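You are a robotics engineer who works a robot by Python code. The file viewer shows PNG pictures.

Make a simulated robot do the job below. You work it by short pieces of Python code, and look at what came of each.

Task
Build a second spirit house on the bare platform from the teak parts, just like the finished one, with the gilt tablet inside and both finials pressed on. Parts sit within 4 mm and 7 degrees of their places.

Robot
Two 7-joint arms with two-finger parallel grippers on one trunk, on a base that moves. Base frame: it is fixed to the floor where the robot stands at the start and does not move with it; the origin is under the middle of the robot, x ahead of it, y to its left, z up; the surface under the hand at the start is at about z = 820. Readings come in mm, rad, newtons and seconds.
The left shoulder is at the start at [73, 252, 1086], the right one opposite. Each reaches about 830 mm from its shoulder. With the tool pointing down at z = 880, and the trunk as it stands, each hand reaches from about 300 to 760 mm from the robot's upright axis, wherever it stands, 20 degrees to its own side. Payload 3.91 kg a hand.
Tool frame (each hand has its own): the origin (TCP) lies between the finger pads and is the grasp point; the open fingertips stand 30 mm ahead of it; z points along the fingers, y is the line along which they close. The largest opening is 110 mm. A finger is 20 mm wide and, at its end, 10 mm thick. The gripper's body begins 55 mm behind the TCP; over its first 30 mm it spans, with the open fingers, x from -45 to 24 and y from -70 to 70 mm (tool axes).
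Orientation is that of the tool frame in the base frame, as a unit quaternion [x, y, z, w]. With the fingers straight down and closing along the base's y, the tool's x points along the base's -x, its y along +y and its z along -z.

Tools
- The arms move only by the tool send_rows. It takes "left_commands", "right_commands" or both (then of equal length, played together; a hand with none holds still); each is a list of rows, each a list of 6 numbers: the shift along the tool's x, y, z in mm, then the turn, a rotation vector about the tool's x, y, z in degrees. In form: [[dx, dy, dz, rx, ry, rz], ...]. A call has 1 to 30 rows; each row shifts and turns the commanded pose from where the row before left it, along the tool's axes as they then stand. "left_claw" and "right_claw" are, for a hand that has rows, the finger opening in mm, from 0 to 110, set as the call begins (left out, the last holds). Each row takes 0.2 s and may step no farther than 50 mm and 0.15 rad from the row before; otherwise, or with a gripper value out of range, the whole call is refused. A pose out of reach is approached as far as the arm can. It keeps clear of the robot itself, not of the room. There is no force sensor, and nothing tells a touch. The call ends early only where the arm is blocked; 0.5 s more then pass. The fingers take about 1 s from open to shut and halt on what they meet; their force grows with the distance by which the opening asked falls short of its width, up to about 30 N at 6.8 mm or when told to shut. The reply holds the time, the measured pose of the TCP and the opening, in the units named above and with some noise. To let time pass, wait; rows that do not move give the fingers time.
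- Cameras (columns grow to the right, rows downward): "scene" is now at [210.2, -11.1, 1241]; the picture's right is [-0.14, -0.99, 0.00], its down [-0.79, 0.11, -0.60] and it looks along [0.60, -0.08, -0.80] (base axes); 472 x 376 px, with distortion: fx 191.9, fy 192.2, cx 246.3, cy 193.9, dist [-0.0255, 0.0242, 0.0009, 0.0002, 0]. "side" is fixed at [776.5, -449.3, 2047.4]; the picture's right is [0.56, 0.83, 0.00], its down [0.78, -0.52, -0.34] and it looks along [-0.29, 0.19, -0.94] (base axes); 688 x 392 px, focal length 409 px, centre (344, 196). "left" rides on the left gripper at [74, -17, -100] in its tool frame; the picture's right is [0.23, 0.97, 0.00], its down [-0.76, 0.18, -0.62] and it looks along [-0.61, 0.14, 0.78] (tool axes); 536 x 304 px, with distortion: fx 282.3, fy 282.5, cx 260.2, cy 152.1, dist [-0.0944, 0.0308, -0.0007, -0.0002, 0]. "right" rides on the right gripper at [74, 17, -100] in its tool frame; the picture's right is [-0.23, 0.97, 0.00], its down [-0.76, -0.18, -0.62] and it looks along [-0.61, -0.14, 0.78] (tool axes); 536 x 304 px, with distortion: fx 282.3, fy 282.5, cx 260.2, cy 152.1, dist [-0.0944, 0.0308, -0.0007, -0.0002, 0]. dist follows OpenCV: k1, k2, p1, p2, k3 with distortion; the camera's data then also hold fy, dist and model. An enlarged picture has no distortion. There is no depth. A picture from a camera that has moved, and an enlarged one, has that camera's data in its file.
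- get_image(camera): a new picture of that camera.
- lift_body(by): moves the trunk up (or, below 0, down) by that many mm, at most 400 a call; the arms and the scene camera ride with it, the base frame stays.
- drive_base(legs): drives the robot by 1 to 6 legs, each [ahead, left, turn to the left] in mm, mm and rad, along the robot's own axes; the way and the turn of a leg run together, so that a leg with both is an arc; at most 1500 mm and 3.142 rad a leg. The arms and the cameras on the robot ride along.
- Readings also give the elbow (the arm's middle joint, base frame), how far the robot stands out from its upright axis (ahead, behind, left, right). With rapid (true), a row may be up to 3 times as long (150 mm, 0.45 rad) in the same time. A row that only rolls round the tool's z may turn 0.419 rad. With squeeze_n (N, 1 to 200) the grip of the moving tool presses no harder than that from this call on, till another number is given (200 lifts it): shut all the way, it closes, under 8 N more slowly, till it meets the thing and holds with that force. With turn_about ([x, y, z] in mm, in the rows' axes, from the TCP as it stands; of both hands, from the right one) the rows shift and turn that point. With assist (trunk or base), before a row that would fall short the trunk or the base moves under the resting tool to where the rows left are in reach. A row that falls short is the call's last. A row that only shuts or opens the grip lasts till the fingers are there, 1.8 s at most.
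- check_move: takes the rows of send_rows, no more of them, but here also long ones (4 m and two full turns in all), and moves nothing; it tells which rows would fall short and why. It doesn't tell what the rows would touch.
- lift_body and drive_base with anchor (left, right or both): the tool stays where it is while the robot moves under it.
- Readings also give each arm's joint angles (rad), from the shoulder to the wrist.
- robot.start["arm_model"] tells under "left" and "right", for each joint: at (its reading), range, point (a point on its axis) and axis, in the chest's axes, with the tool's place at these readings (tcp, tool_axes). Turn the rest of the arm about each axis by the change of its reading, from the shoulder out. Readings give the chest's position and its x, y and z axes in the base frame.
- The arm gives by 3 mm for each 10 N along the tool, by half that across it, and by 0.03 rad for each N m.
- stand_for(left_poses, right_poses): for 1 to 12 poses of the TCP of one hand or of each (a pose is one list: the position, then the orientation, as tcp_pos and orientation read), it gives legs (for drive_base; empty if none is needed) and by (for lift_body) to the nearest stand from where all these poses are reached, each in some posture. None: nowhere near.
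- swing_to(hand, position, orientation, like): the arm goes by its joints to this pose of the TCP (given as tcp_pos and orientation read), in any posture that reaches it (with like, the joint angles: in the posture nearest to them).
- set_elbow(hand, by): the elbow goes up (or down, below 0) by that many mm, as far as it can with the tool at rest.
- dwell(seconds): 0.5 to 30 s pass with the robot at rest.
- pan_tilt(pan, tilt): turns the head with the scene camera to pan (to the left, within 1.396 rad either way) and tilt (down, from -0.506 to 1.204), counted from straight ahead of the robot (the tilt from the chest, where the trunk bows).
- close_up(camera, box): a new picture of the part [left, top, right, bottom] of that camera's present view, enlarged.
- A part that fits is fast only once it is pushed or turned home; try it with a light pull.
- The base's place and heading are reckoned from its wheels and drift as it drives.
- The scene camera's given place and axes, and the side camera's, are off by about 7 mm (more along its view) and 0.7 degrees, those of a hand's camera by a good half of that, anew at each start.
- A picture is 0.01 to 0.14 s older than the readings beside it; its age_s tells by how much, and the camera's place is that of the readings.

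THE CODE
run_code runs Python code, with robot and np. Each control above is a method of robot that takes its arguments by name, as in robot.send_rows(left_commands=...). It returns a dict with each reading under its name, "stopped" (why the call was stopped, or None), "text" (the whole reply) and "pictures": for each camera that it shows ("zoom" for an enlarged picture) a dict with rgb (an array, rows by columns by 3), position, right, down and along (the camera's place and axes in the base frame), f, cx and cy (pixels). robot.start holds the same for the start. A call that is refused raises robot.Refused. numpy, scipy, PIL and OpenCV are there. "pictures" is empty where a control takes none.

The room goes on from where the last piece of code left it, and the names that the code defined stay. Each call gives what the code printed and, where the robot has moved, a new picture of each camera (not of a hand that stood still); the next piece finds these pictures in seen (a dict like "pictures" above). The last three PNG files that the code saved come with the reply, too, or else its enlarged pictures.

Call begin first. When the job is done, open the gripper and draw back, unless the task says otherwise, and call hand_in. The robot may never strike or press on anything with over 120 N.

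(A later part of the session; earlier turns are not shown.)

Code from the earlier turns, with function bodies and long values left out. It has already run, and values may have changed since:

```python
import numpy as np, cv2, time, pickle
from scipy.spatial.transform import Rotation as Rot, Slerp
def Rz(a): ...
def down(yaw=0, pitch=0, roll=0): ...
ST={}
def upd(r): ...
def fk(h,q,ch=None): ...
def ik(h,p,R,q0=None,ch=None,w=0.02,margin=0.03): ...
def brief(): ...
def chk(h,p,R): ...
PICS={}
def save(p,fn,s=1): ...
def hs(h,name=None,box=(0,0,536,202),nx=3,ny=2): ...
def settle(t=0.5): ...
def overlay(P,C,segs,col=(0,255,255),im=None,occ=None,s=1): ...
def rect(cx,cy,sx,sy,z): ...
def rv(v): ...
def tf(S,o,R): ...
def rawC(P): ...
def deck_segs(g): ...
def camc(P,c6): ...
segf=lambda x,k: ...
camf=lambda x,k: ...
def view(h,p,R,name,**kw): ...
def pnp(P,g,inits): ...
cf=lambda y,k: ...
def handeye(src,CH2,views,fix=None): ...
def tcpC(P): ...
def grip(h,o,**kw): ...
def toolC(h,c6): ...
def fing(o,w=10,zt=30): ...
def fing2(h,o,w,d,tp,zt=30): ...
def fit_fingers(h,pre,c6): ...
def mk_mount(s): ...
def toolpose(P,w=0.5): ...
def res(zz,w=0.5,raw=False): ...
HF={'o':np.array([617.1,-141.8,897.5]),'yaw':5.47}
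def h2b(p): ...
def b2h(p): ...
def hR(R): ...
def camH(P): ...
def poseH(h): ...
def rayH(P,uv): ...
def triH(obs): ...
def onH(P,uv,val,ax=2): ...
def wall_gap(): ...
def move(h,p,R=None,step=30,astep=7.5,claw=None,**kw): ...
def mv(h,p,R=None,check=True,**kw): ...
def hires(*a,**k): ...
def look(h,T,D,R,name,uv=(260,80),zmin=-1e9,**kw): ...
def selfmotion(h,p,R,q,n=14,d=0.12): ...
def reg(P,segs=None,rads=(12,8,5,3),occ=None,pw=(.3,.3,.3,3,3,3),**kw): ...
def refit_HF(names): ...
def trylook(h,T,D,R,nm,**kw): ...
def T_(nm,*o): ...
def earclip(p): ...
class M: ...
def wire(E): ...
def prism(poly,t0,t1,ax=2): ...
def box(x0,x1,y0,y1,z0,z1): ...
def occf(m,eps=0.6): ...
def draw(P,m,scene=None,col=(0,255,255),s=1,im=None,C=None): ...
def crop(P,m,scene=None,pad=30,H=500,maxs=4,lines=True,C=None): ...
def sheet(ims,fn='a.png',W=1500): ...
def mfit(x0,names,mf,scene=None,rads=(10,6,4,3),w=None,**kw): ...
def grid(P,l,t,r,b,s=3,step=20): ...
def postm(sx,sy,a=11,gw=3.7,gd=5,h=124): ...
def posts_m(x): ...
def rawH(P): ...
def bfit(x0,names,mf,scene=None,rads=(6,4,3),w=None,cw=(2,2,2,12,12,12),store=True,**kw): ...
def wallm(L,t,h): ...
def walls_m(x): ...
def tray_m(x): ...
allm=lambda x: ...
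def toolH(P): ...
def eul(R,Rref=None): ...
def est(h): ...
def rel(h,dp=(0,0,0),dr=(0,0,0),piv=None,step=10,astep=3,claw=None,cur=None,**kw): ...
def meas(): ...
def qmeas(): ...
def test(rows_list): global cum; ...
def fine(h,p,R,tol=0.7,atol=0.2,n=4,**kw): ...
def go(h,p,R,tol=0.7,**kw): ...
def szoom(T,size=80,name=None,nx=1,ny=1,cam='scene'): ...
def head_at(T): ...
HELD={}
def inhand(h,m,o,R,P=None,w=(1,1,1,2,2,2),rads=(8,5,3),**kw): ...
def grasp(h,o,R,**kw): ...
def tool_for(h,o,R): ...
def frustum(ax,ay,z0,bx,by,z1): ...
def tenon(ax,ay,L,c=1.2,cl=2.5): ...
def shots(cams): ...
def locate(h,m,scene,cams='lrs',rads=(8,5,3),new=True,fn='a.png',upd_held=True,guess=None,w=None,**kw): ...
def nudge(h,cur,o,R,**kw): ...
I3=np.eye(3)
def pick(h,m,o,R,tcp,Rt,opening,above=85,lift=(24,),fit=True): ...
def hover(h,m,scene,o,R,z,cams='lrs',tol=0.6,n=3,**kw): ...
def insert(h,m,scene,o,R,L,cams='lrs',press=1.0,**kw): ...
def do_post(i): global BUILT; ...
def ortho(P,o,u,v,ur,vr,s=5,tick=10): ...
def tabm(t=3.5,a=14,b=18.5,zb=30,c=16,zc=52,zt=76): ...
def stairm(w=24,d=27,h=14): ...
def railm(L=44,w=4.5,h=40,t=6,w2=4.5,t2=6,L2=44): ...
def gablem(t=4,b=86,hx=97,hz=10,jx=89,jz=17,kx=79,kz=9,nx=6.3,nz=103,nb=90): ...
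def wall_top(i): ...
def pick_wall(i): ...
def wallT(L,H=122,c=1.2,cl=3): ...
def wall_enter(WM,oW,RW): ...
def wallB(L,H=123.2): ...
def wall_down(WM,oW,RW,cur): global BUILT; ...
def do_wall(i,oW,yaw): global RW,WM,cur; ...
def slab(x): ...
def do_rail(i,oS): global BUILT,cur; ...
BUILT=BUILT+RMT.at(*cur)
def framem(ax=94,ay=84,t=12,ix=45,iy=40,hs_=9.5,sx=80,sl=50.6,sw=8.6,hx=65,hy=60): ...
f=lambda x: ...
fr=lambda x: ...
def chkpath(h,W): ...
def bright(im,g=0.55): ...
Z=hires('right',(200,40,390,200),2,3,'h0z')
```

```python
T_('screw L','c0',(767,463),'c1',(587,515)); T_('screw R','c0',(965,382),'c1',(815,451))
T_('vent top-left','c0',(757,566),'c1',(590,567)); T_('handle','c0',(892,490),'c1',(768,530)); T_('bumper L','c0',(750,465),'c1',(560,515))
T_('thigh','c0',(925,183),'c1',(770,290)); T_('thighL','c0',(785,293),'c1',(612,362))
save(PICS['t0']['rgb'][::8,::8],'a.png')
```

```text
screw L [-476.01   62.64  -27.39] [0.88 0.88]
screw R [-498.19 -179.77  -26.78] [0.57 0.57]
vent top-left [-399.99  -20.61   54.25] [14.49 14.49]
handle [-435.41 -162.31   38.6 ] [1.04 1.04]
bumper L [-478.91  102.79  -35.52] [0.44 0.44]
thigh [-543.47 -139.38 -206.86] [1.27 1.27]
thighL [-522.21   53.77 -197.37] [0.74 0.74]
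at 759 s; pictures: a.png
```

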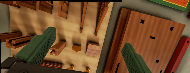

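```python
lib17=r'''
def hboxes(o,stage):
    B=[(-245,105,-125,125,-74,-56),(-235,90,-110,110,-56,0),(-175,-85,92,102,0,41),(-175,-85,-102,-92,0,41),(-76,76,-71,71,0,136)]
    if stage>=1: B+=[(-94,94,-85,85,125,135)]
    if stage>=2: B+=[(-106,106,-w,w,z0,z1) for w,z0,z1 in[(98,135,155),(78,155,175),(64,175,195),(50,195,215),(36,215,235),(23,235,255)]]+[(-90,90,-5,5,255,268)]
    if stage>=3: B+=[(-112,-72,-8,8,255,335),(72,112,-8,8,255,335)]
    return [np.array(b,float)+np.repeat(o,2) for b in B]
OBS={'fin':hboxes([257,-488.5,0],3),'mine':hboxes([0,0,0],0),'table':[np.array([-274,390,-690,610,-100,-74.]),np.array([-240,400,-2000,-720,-100,-60.]),np.array([-100,400,-2000,-800,-100,200.])],
 'wall':[np.array([392,600,-2000,700,-900,2000.]),np.array([-2000,600,620,800,-900,2000.])],'tray':[np.array([-222,188,163,525,-74,-55.])],
 'gables':[np.array([-22,175,199,268,-55,56.])],'finials':[np.array([-180,-163,195,300,-55,25.])]}
def boxpts(x0,x1,y0,y1,z0,z1,d=9):
    g=np.stack(np.meshgrid(*[np.linspace(a,b,max(2,int(np.ceil((b-a)/d))+1)) for a,b in((x0,x1),(y0,y1),(z0,z1))]),-1).reshape(-1,3); return g
def hand_pts(h,o):
    s=17 if h=='right' else -17; out={}
    out['finger']=np.concatenate([boxpts(-10,10,o/2,o/2+10,8,30,5),boxpts(-10,10,o/2,o/2+18,-55,8),boxpts(-10,10,-o/2-10,-o/2,8,30,5),boxpts(-10,10,-o/2-18,-o/2,-55,8)])
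    out['body']=np.concatenate([boxpts(-45,24,-75,75,-85,-55),boxpts(-47,34,-75,75,-122,-85,12),boxpts(-46,46,-46,46,-150,-122,15)])
    out['camera']=boxpts(62,104,s-22,s+22,-128,-84)
    return out
def bdist(X,b): return np.linalg.norm(np.maximum(0,np.maximum(b[::2]-X,X-b[1::2])),axis=1)
def clearance(h,p=None,R=None,elbow=None,o=None,skip=(),top=3):
    if p is None: p,R=poseH(h); elbow=b2h(ST[h+'_elbow'])
    p=np.array(p,float); o=ST[h+'_opening'] if o is None else o
    S={k:(tf(v,p,R),0) for k,v in hand_pts(h,o).items()}
    w=p-R[:,2]*190; S['wrist']=(w[None],58)
    if elbow is not None: S['forearm']=(w+(elbow-w)*np.linspace(0.15,1,12)[:,None],68)
    out=[(round(float(min(bdist(X,b).min() for b in Bs)-r)),k,n) for k,(X,r) in S.items() for n,Bs in OBS.items() if n not in skip and (k,n) not in skip]
    return sorted(out)[:top]
def plan(h,W,o=None,skip=(),n=4,ch=None,q=None,show=True):
    """predict joints and clearances along waypoints"""
    a,B=poseH(h) if q is None else (b2h(fk(h,q,ch)[0]),Rz(HF['yaw']).T@fk(h,q,ch)[1]); q=np.array(ST[h+'_joint angles']) if q is None else q
    for p,R in W:
        p=np.array(p,float); worst=[]; em=0; r=Rot.from_matrix(B.T@R).as_rotvec()
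        for t in np.linspace(0,1,n+1)[1:]:
            pp=a+(p-a)*t; RR=B@Rot.from_rotvec(r*t).as_matrix(); q,e1,e2=ik(h,h2b(pp),hR(RR),q,ch,w=0.005,margin=0.01); em=max(em,e1,e2*3)
            worst+=clearance(h,pp,RR,b2h(fk(h,q,ch)[2][3]),o,skip)
        d={}
        for c in sorted(worst): d.setdefault(c[1:],c)
        if show: print(p,'ikerr',round(em,1),'q',q,list(d.values())[:3])
        a,B=p,R
    return q
'''
open('lib17.py','w').write(lib17); exec(lib17)
mv('right',[-100,-400,170],down(-170,0)); mv('right',[-130,-330,190],down(-100,0)); mv('left',[-100,300,200],down(120))
print(clearance('right'),clearance('left'))
r=upd(robot.drive_base(legs=[[110,0,0]])); print(r['stopped']); settle(1.0); brief(); print(clearance('right'),clearance('left'),wall_gap())
head_at([100,-150,0])
```

```text
[(183, 'finger', 'fin'), (211, 'camera', 'mine'), (220, 'body', 'fin')] [(53, 'forearm', 'wall'), (130, 'finger', 'gables'), (150, 'finger', 'finials')]
None
left [ 600.1  146.4 1098.5] z [ 0. -0. -1.] y [-0.81 -0.58 -0.  ] open 34.2 q [ 2.41  1.37 -1.54  2.08 -1.3   1.88 -0.2 ] elb [368.9, 323.2, 1186.3]
right [ 631.2 -483.8 1086.9] z [-0.  0. -1.] y [ 1.   -0.08 -0.  ] open 110.0 q [ 2.15  0.92 -1.31  2.09 -1.31  1.84 -0.27] elb [503.0, -744.2, 1186.0]
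base [222.7, -248.0, -0.002] chest [263.4, -248.6, 1158.1] [0.9017, -0.0026, -0.4323] trunk [-412.0, 103.0]
[(106, 'finger', 'fin'), (115, 'body', 'fin'), (146, 'forearm', 'fin')] [(65, 'forearm', 'wall'), (115, 'finger', 'gables'), (195, 'camera', 'mine')] 63.24591748531941
at 768 s; pictures: scene, right, left, side
```

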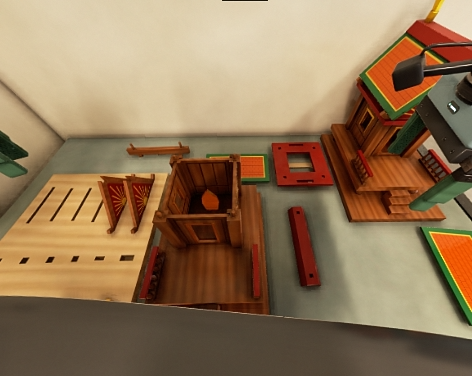

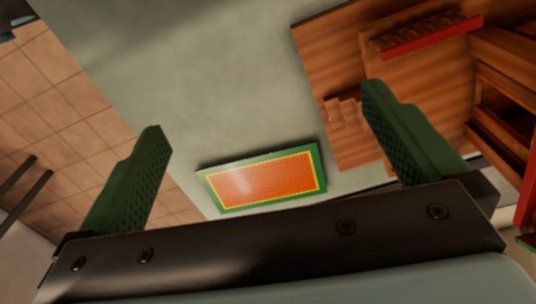

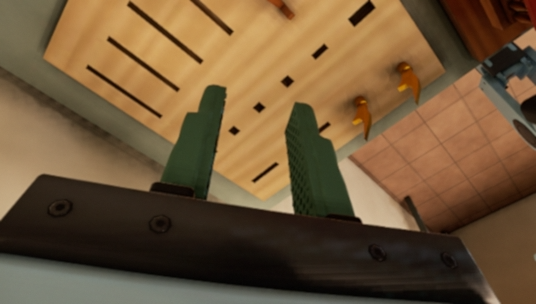

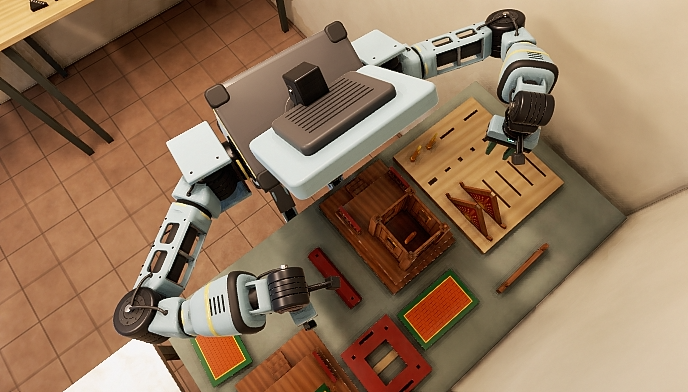

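```python
def regB(P,**kw): return reg(P,BUILT.E,rads=kw.pop('rads',(10,6,4,3)),occ=occf(BUILT),pw=kw.pop('pw',(.5,.5,.5,4,4,4)),**kw)
W=[([20,180,230],down(230,5)),([-40,170,200],down(260,15))]; plan('left',W)
for i,(p,R) in enumerate(W): mv('left',p,R); settle(); print(regB(hs('left','g%d'%i)))
W=[([0,-260,210],down(-170,0)),([-20,-190,200],down(-250,10)),([-30,-200,170],down(-280,20))]; plan('right',W)
mv('right',*W[0])
for i,(p,R) in enumerate(W[1:]): mv('right',p,R); settle(); print(regB(hs('right','g%d'%(i+2))))
refit_HF(['g0','g1','g2','g3'])
sheet([draw(n,BUILT) for n in('g1','g2')])
```

```text
[ 20. 180. 230.] ikerr 0.0 q [ 2.54  1.09 -1.66  2.03 -1.1   1.76  1.97] [(75, 'forearm', 'wall'), (105, 'finger', 'mine'), (122, 'finger', 'gables')]
[-40. 170. 200.] ikerr 0.0 q [ 2.55  1.29 -1.68  2.29 -1.04  1.56  2.54] [(75, 'forearm', 'wall'), (86, 'finger', 'mine'), (116, 'finger', 'gables')]
(array([-0.56, -0.89, -0.61, -0.04, -0.01,  0.09]), [(634, 0.47, 0.76)])
(array([-0.39, -1.02, -0.61, -0.1 ,  0.02,  0.11]), [(772, 0.68, 0.67)])
[   0. -260.  210.] ikerr 0.0 q [ 2.27  0.68 -1.42  1.97 -1.26  1.77  1.07] [(110, 'finger', 'fin'), (130, 'body', 'fin'), (131, 'finger', 'mine')]
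[ -20. -190.  200.] ikerr 0.0 q [ 2.35  0.59 -1.55  1.99 -1.13  1.5   2.54] [(90, 'finger', 'mine'), (140, 'body', 'mine'), (157, 'forearm', 'fin')]
[ -30. -200.  170.] ikerr 0.0 q [ 2.56  0.73 -1.88  2.19 -1.14  1.06  2.99] [(96, 'finger', 'mine'), (139, 'body', 'mine'), (168, 'forearm', 'fin')]
(array([-0.65,  1.08,  0.79, -0.2 ,  0.03,  0.02]), [(598, 0.49, 0.69)])
(array([-1.01, -1.39,  0.18,  0.06, -0.05, -0.09]), [(713, 0.56, 0.73)])
HF [ 617.53 -141.13  897.36    5.48] change [ 0.45  0.81  0.05 -0.01] res [0.31 0.76 0.44 0.1  0.03 0.08] [ 0.    0.   -0.    0.07  0.01 -0.02]
at 784 s; pictures: scene, right, left, side, a.png
```

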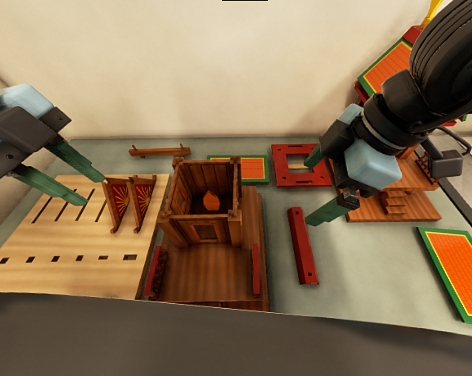

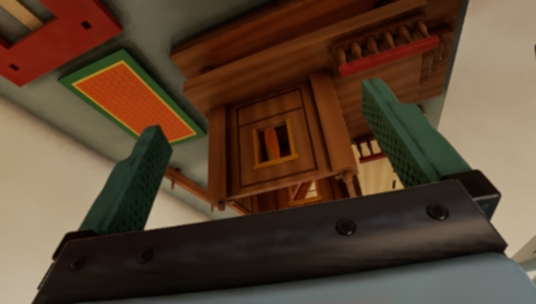

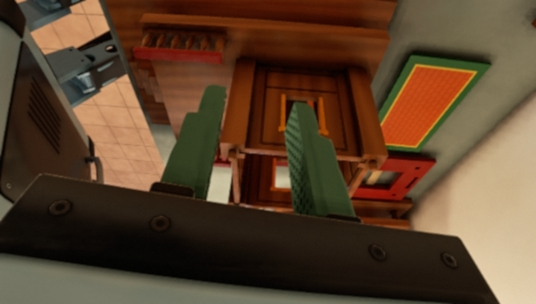

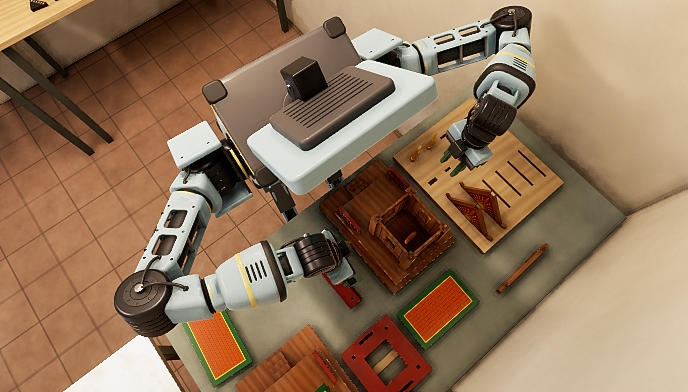

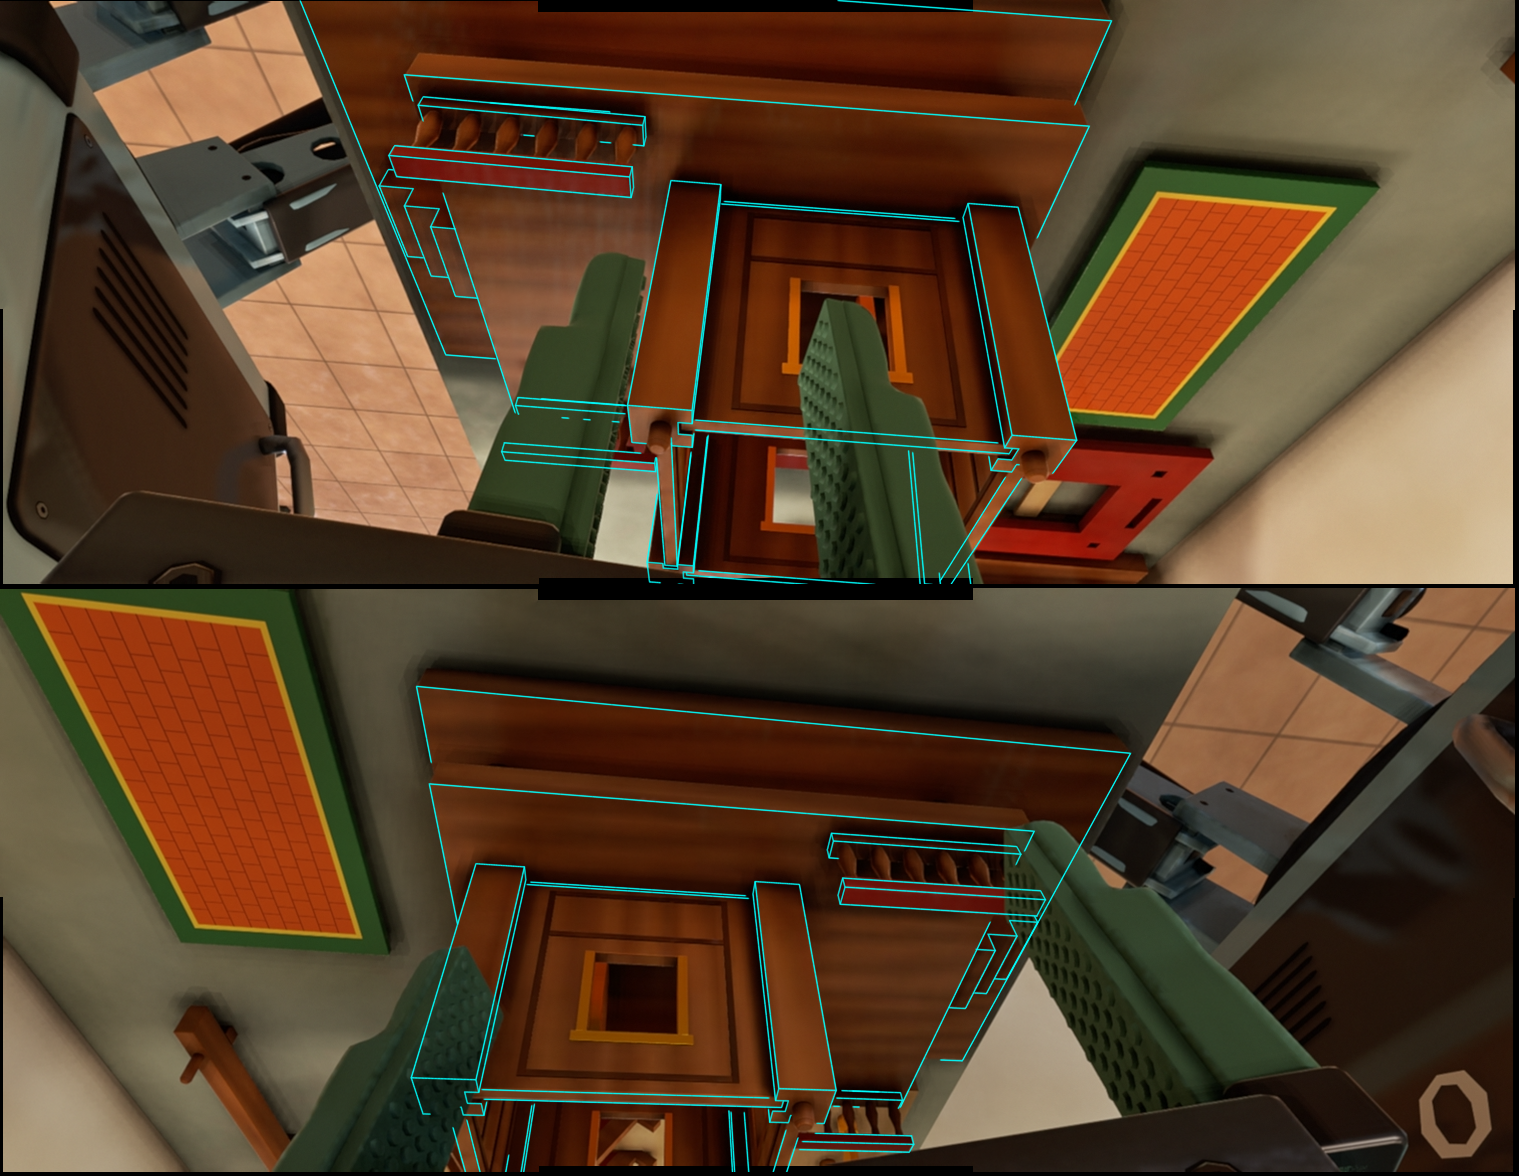

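```python
FM=framem(94,85,9.6,45,40,8.9,81,50.6,8.5); oF=np.array([226.03,-263.25,-65.3]); RF=Rz(0.28)
mv('left',[-30,215,170],down(265,30),claw=110)
Rg=down(-90+0.28); tg=oF+RF@[-69.5,0,0]; tg[2]=-39.5
W=[([0,-260,200],down(-180,0)),([80,-262,150],down(-100)),(tg+[0,0,90],Rg),(tg,Rg)]
plan('right',W,o=70,skip=(('finger','table'),)); print(chkpath('right',W))
for p,R in W[:3]: mv('right',p,R,claw=70); print(clearance('right'))
fine('right',*W[2]); P=hs('right','p')
f=lambda x:FM.at(oF+x[:3],Rz(x[3])@RF); y,info,sd=mfit(np.zeros(4),['p'],f,w=[.3,.3,3,1]); print(y,info)
save(draw(P,f(y)),'a.png')
```

```text
[   0. -260.  200.] ikerr 0.0 q [ 2.46  0.68 -1.68  1.99 -1.18  1.59  1.19] [(115, 'finger', 'mine'), (141, 'camera', 'fin'), (145, 'body', 'mine')]
[  80. -262.  150.] ikerr 0.0 q [ 2.25  0.58 -1.64  1.72 -1.36  1.6  -0.36] [(87, 'body', 'fin'), (106, 'finger', 'fin'), (114, 'forearm', 'fin')]
[ 156.53 -263.59   50.5 ] ikerr 0.0 q [ 2.07  0.44 -1.72  1.38 -1.49  1.46 -0.74] [(61, 'forearm', 'fin'), (77, 'body', 'fin'), (95, 'wrist', 'fin')]
[ 156.53 -263.59  -39.5 ] ikerr 0.0 q [ 1.94  0.41 -1.78  1.32 -1.58  1.32 -0.75] [(25, 'forearm', 'fin'), (69, 'wrist', 'fin'), (71, 'body', 'fin')]
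every row is in reach
[(150, 'finger', 'mine'), (159, 'camera', 'fin'), (163, 'finger', 'fin')]
[(86, 'body', 'fin'), (112, 'finger', 'fin'), (113, 'forearm', 'fin')]
[(60, 'forearm', 'fin'), (81, 'body', 'fin'), (96, 'finger', 'table')]
[-1.12 -0.46 -0.8   0.02] [(331, 0.22, 0.92)]
at 794 s; pictures: scene, right, left, side, a.png
```

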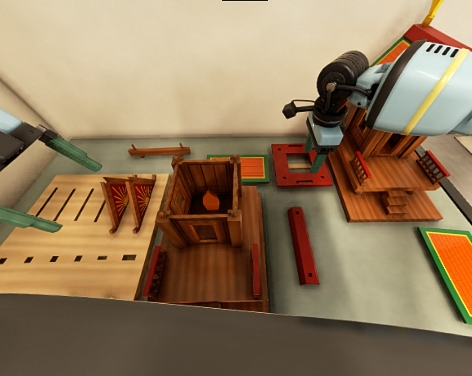

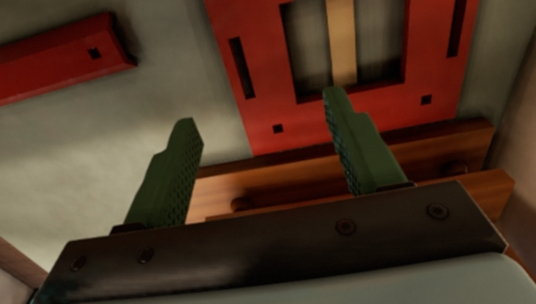

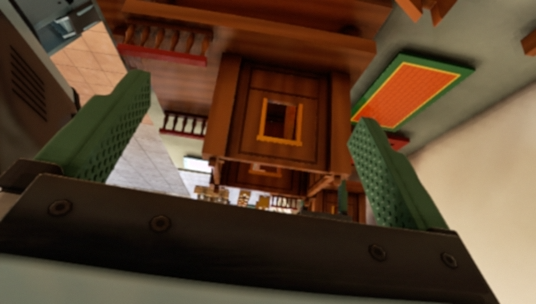

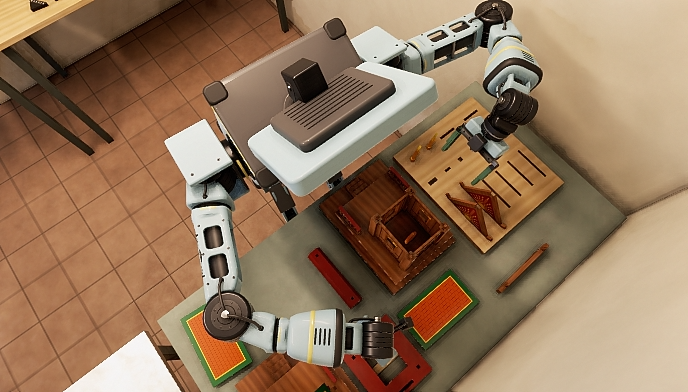

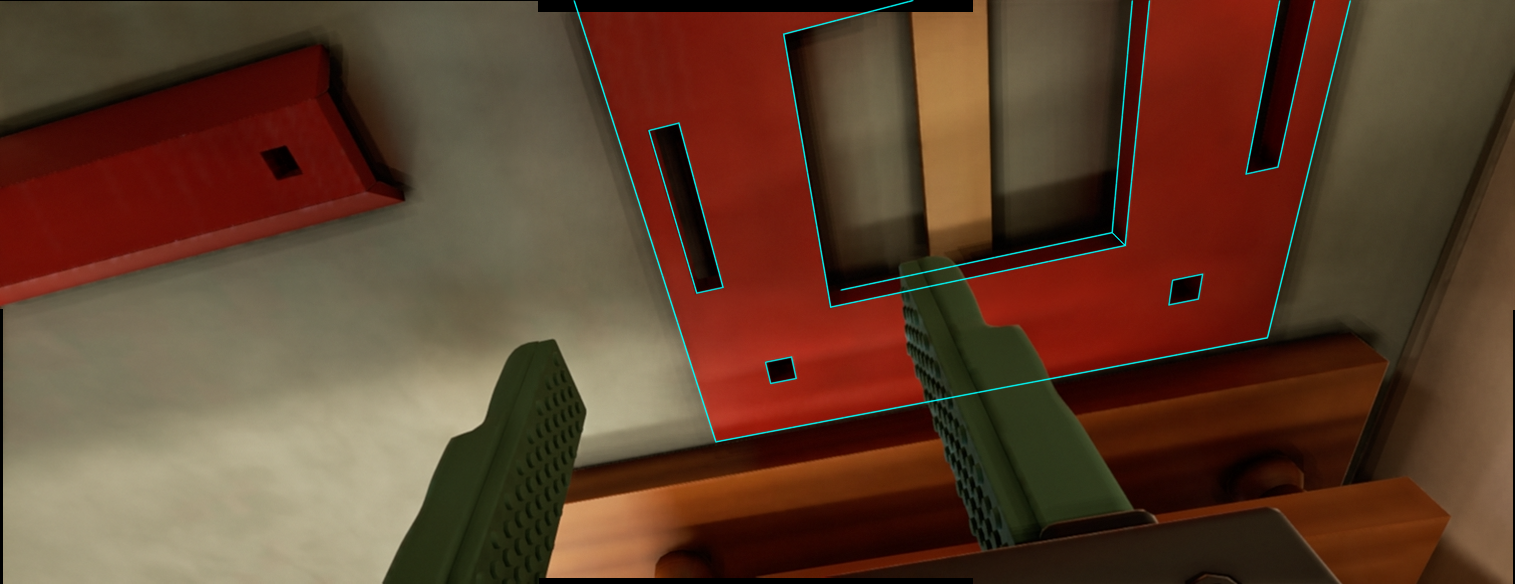

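```python
oF=np.array([225.3,-263.6,-65.8]); tg=oF+RF@[-69.5,0,0]; tg[2]=-39.5
for z in(15,-15,-33):
    mv('right',[tg[0],tg[1],z],Rg,step=12); c=clearance('right',skip=('table',)); print(z,c)
    assert c[0][0]>12
print(fine('right',tg,Rg))
grasp('right',oF,RF)
rel('right',(0,0,30),step=4)
oi,Ri,y,info,Q=inhand('right',FM,*HELD['right'],w=(1,1,1,1,1,1),rads=(12,8,5,3)); print(y,info)
Z=szoom(oF,110); sheet([draw(Q,FM.at(oi,Ri)),Z['rgb']])
```

```text
15 [(43, 'forearm', 'fin'), (78, 'wrist', 'fin'), (79, 'body', 'fin')]
-15 [(31, 'forearm', 'fin'), (70, 'wrist', 'fin'), (77, 'body', 'fin')]
-33 [(26, 'forearm', 'fin'), (68, 'wrist', 'fin'), (72, 'body', 'fin')]
(array([ 0.18, -0.47,  0.25]), array([-0.11, -0.11, -0.24]))
opening 48.3 in hand [ 0.81 69.27 26.68]
[-0.58  0.29 -0.98 -0.04 -0.09 -0.  ] [(258, 0.29, 0.75)]
at 801 s; pictures: scene, right, side, a.png
```

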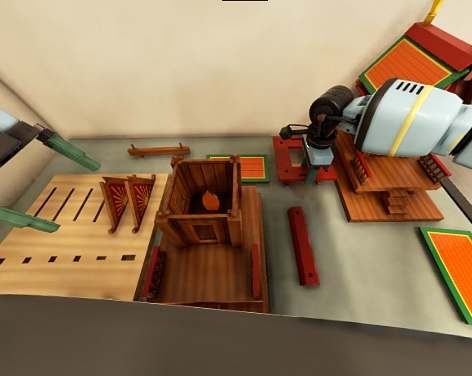

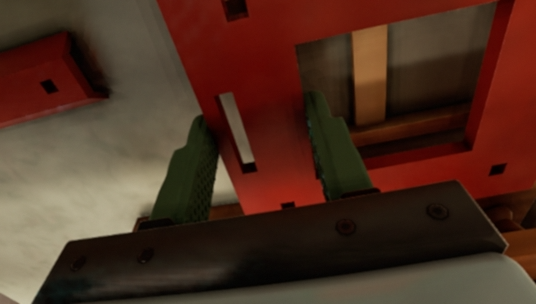

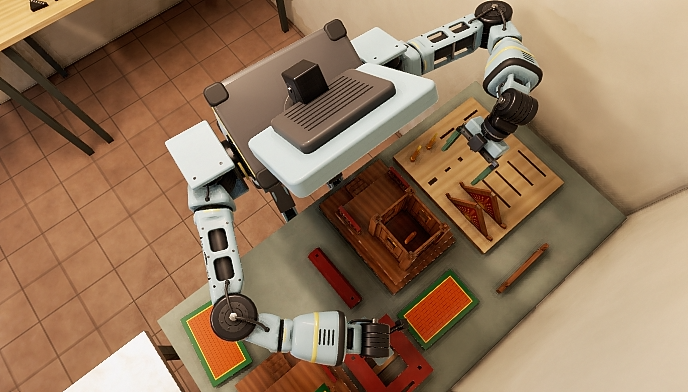

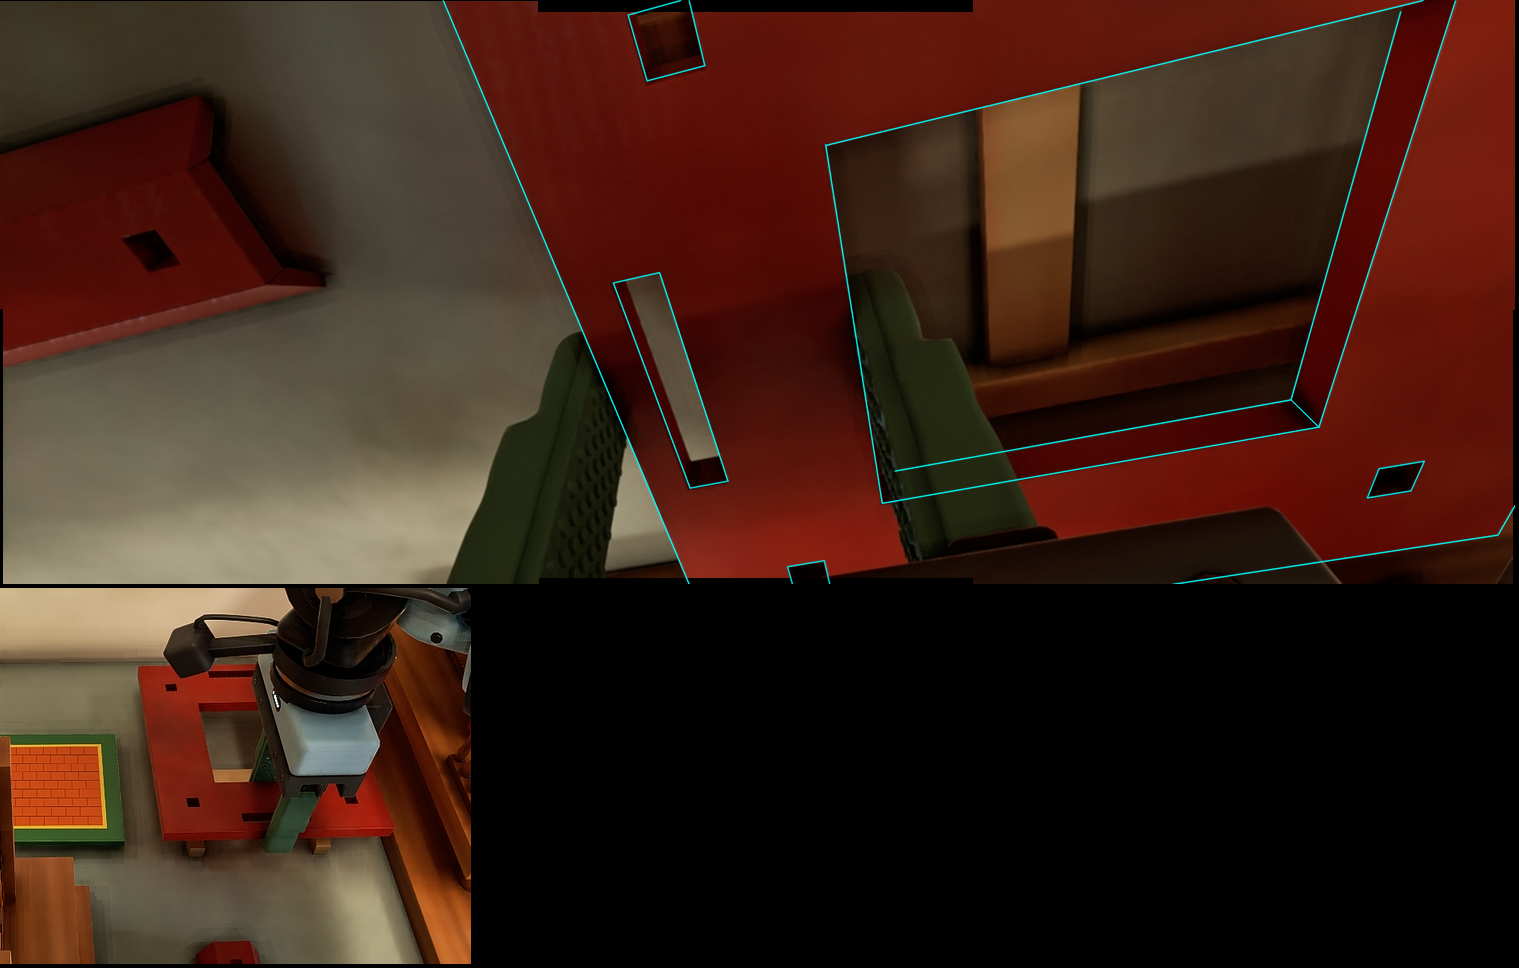

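```python
HELD['right']=(oi,Ri)
mv('right',[150,-245,60],step=20); mv('right',[130,-230,190],step=25)
p,B=tool_for('right',[0,0,165],I3); W=[([20,-120,192],B),(p,B)]; plan('right',W); print(chkpath('right',W))
for pp,R in W: mv('right',pp,R,step=25)
p,B=tool_for('right',[0,0,146],I3); print(go('right',p,B,step=10))
head_at([0,0,130]); SC={'T':[0,0,100],'size':230}
cur=locate('right',FM,BUILT)
sheet([draw(n,FM.at(*cur)+BUILT) for n in 'ls'],'b.png')
```

```text
[  20. -120.  192.] ikerr 0.0 q [ 2.29  0.27 -1.53  1.73 -1.28  1.64 -0.18] [(47, 'finger', 'mine'), (114, 'body', 'mine'), (128, 'forearm', 'fin')]
[-69.59   0.07 190.61] ikerr 0.0 q [ 2.35 -0.06 -1.49  1.73 -1.23  1.57  0.13] [(25, 'finger', 'mine'), (110, 'body', 'mine'), (139, 'camera', 'mine')]
every row is in reach
(array([-0.64, -0.12, -0.25]), array([ 0.02,  0.02, -0.02]))
   in-hand change [-0.09 -0.05 -0.05] [ 0.    0.1  -0.02]
   part [ -0.32   0.57 145.52] rot [0.16 0.02 0.06] sd 0.08 [(775, 0.52, 0.73), (524, 0.39, 0.74), (612, 0.35, 0.8)]
at 813 s; pictures: scene, right, side, a.png, b.png
```

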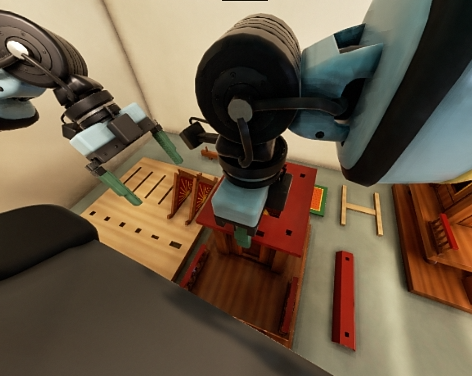

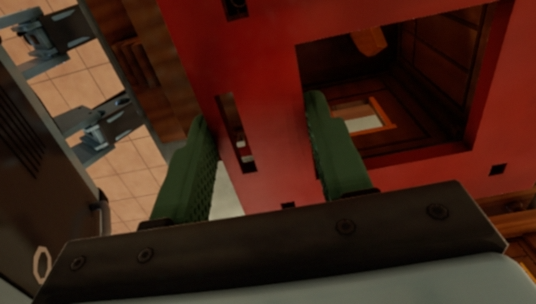

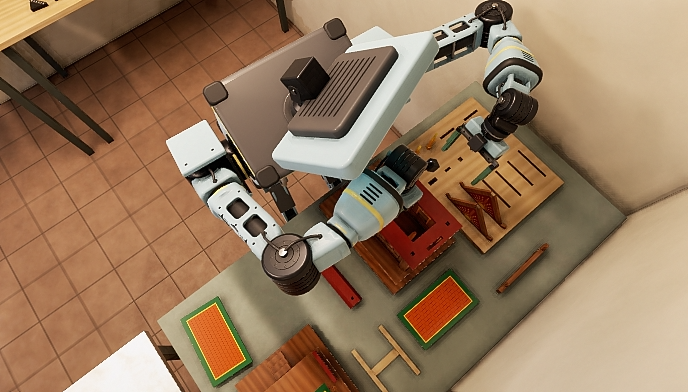

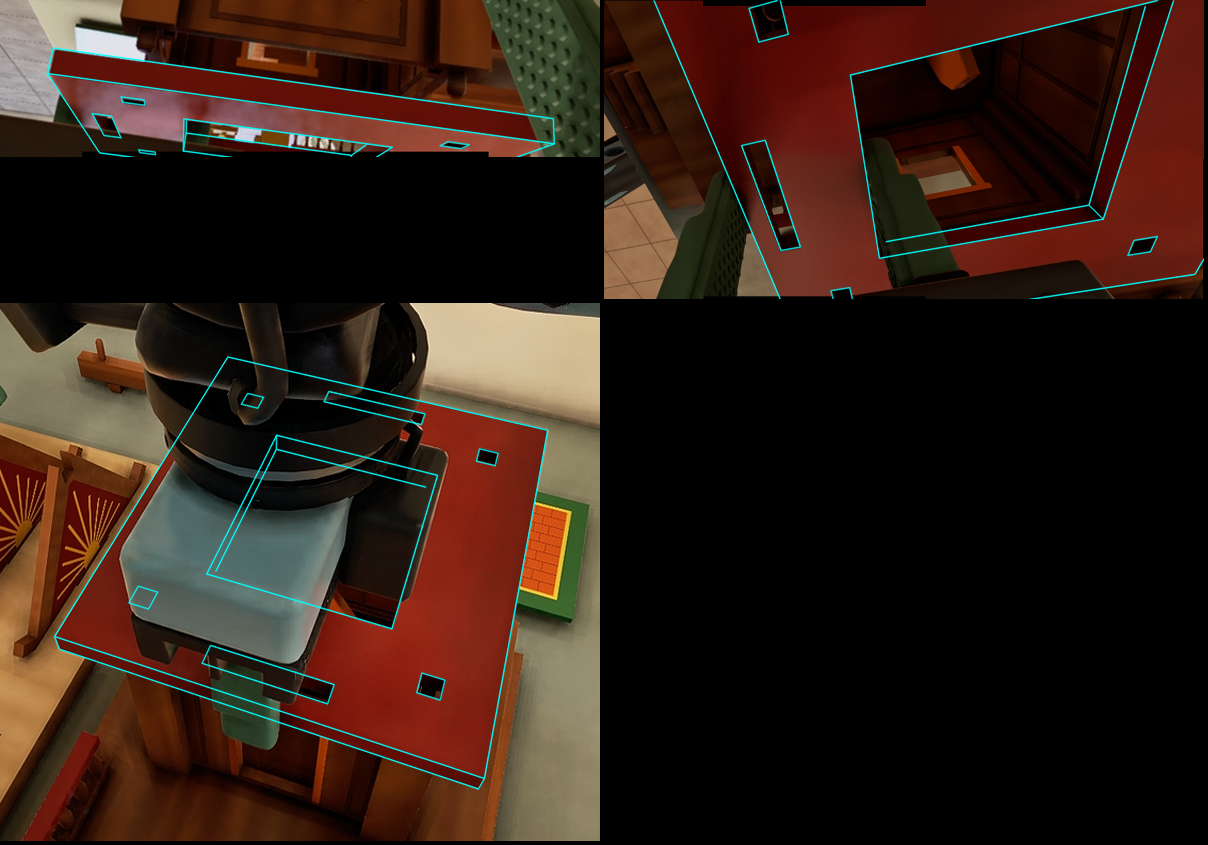

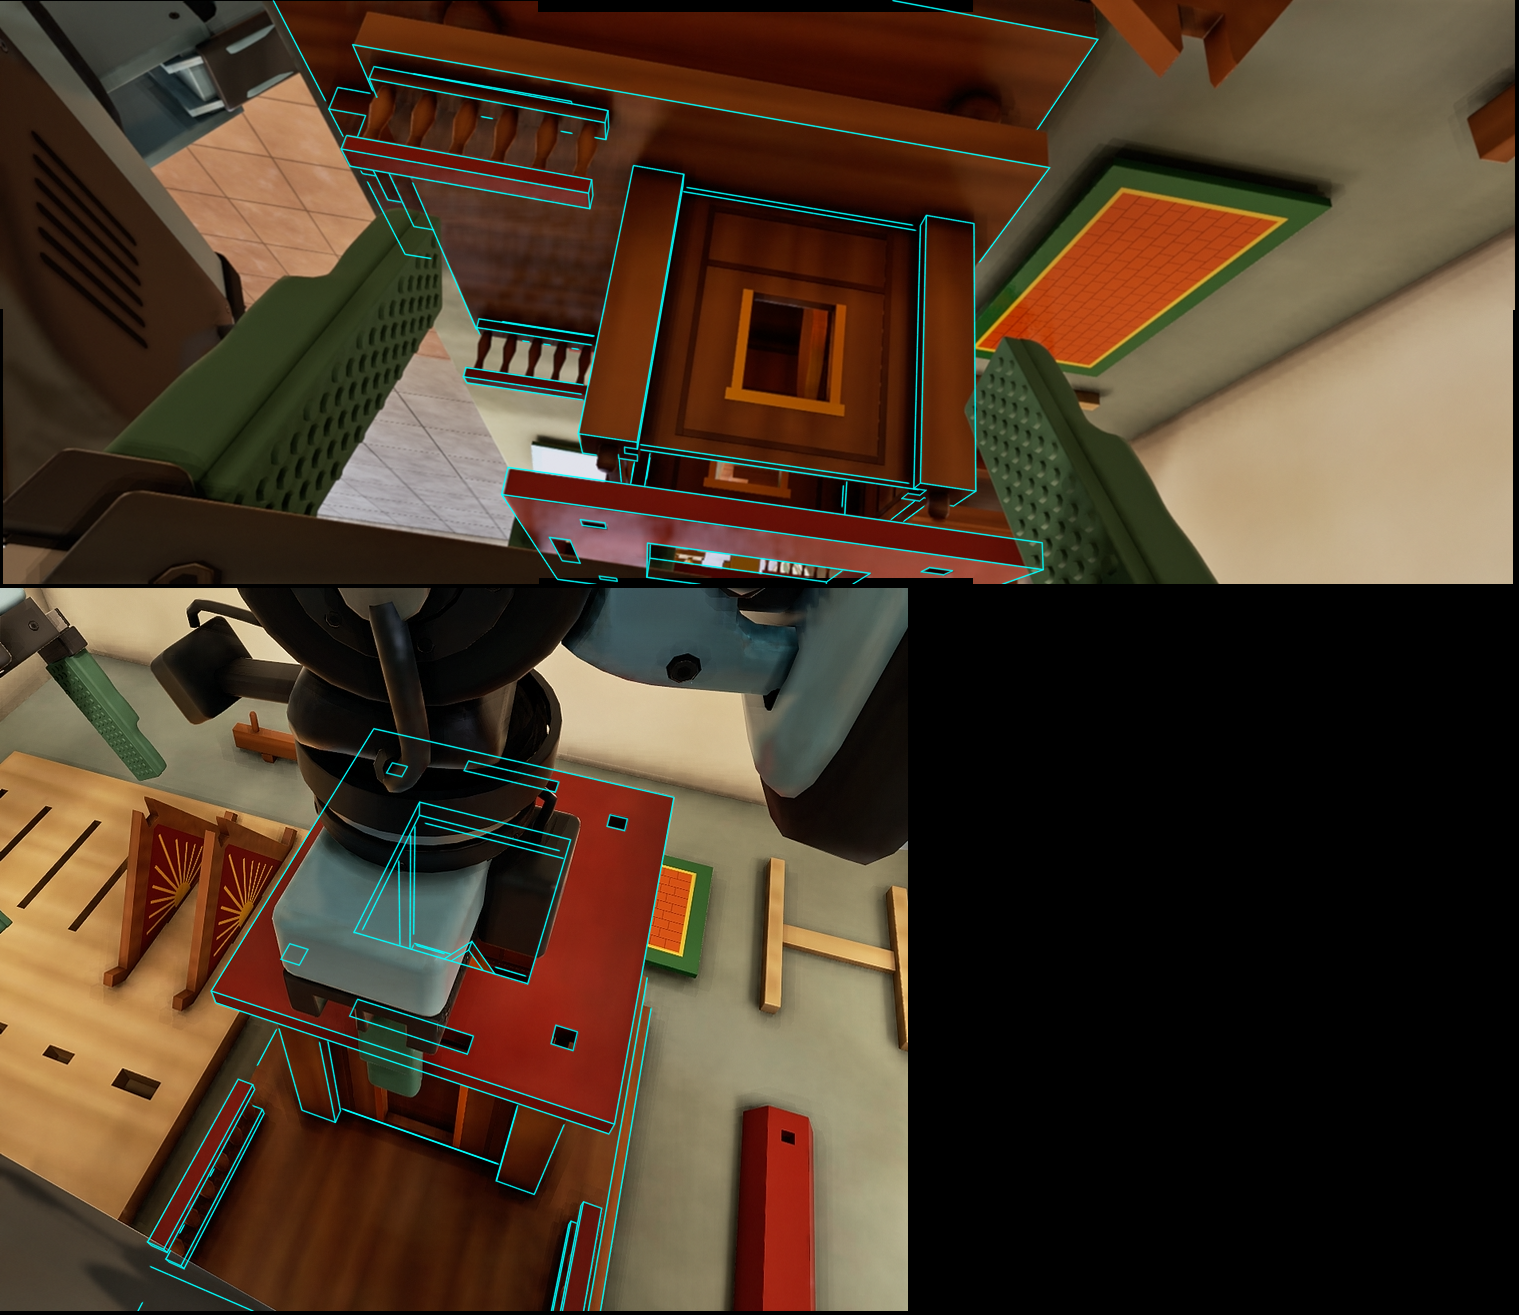

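```python
oS=np.array([0.1,0,125.0])
cur=insert('right',FM,BUILT,oS,I3,10.5,cams='lrs',press=1.0)
```

```text
in-hand change [-0.04  0.01 -0.  ] [ 0.06 -0.05 -0.03]
   part [  0.42   0.48 139.18] rot [-0.11  0.07  0.03] sd 0.08 [(788, 0.47, 0.77), (509, 0.37, 0.77), (606, 0.37, 0.8)]
   in-hand change [ 0.   -0.01 -0.01] [ 0.01 -0.02  0.02]
   part [  0.56   0.05 130.48] rot [-0.11  0.01 -0.05] sd 0.07 [(798, 0.49, 0.74), (503, 0.36, 0.78), (580, 0.36, 0.78)]
   in-hand change [ 0.   -0.    0.04] [-0.07  0.03  0.01]
   part [ -0.36  -0.2  125.3 ] rot [ 0.07 -0.12 -0.01] sd 0.07 [(744, 0.43, 0.8), (511, 0.36, 0.75), (569, 0.38, 0.77)]
at 818 s; pictures: scene, right, side, a.png
```

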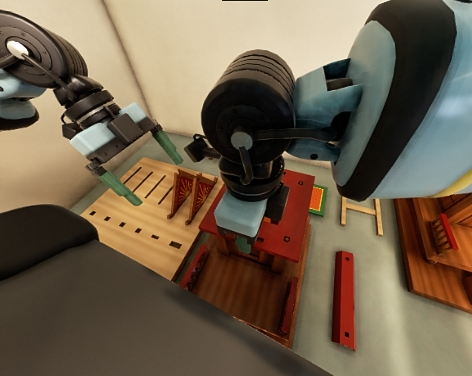

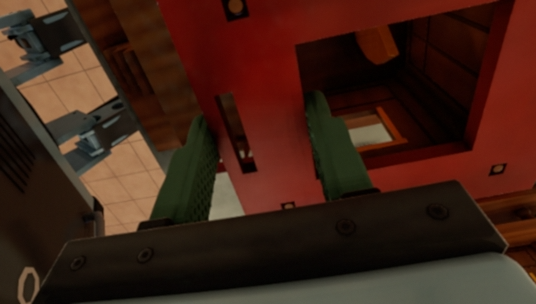

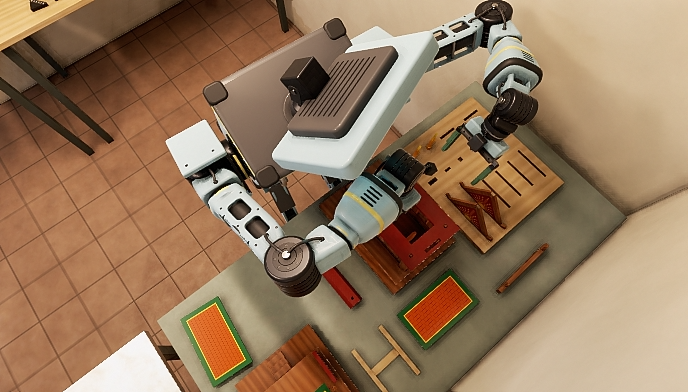

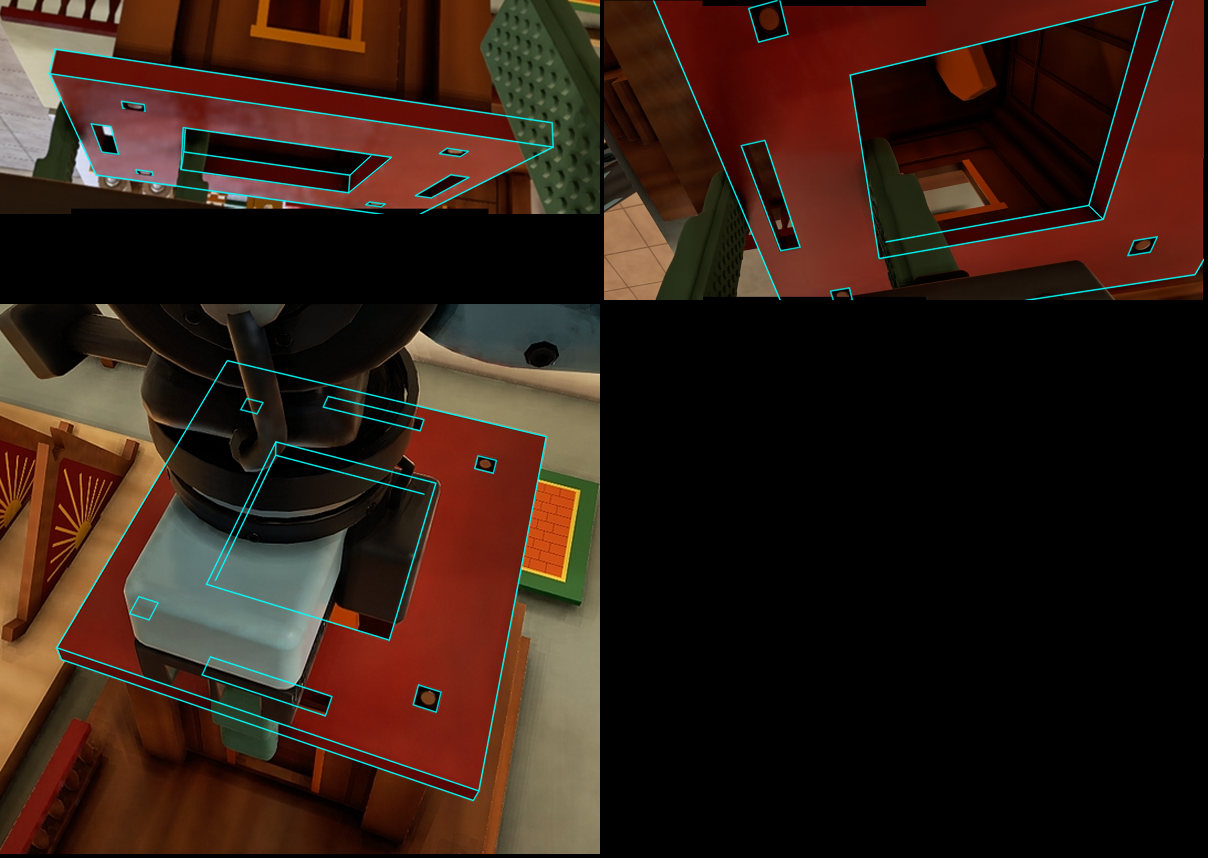

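```python
grip('right',66); rel('right',(0,0,45),step=10)
mv('right',[-30,-200,200],down(-150,0),claw=110); mv('right',[-10,-215,170],down(-265,30))
settle(); cur=locate(None,FM,BUILT,cams='lrs',guess=(oS,I3),fn='b.png',rads=(5,3))
BUILT=BUILT+FM.at(*cur); FRP=cur; OBS['mine']=hboxes([0,0,0],1)
W=[([40,-230,170],down(-200,-10)),([130,-200,130],down(-200,-35))]; plan('right',W)
for p,R in W: mv('right',p,R)
settle(); P=hs('right','k0')
W=[([100,200,170],down(200,-10)),([190,130,130],down(170,-35))]; plan('left',W)
for p,R in W: mv('left',p,R)
settle(); P=hs('left','k1')
sheet([PICS['k0']['rgb'],PICS['k1']['rgb']],'a.png')
```

```text
part [ -0.1   -0.36 125.3 ] rot [ 0.07 -0.05 -0.04] sd 0.07 [(765, 0.46, 0.76), (772, 0.51, 0.79), (815, 0.32, 0.83)]
[  40. -230.  170.] ikerr 0.0 q [ 2.56  0.53 -1.91  1.96 -1.32  1.37  1.59] [(78, 'finger', 'mine'), (99, 'body', 'mine'), (127, 'camera', 'fin')]
[ 130. -200.  130.] ikerr 0.0 q [ 2.5   0.3  -2.05  1.86 -1.83  1.26  1.85] [(25, 'body', 'mine'), (52, 'finger', 'mine'), (112, 'wrist', 'mine')]
[100. 200. 170.] ikerr 0.0 q [ 2.36  1.06 -1.68  1.97 -1.51  1.65  1.35] [(55, 'finger', 'mine'), (64, 'forearm', 'wall'), (75, 'finger', 'gables')]
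[190. 130. 130.] ikerr 0.0 q [ 2.22  0.96 -1.72  1.97 -1.97  1.19  1.03] [(21, 'body', 'mine'), (47, 'finger', 'mine'), (52, 'finger', 'gables')]
at 839 s; pictures: scene, right, left, side, b.png, a.png
```

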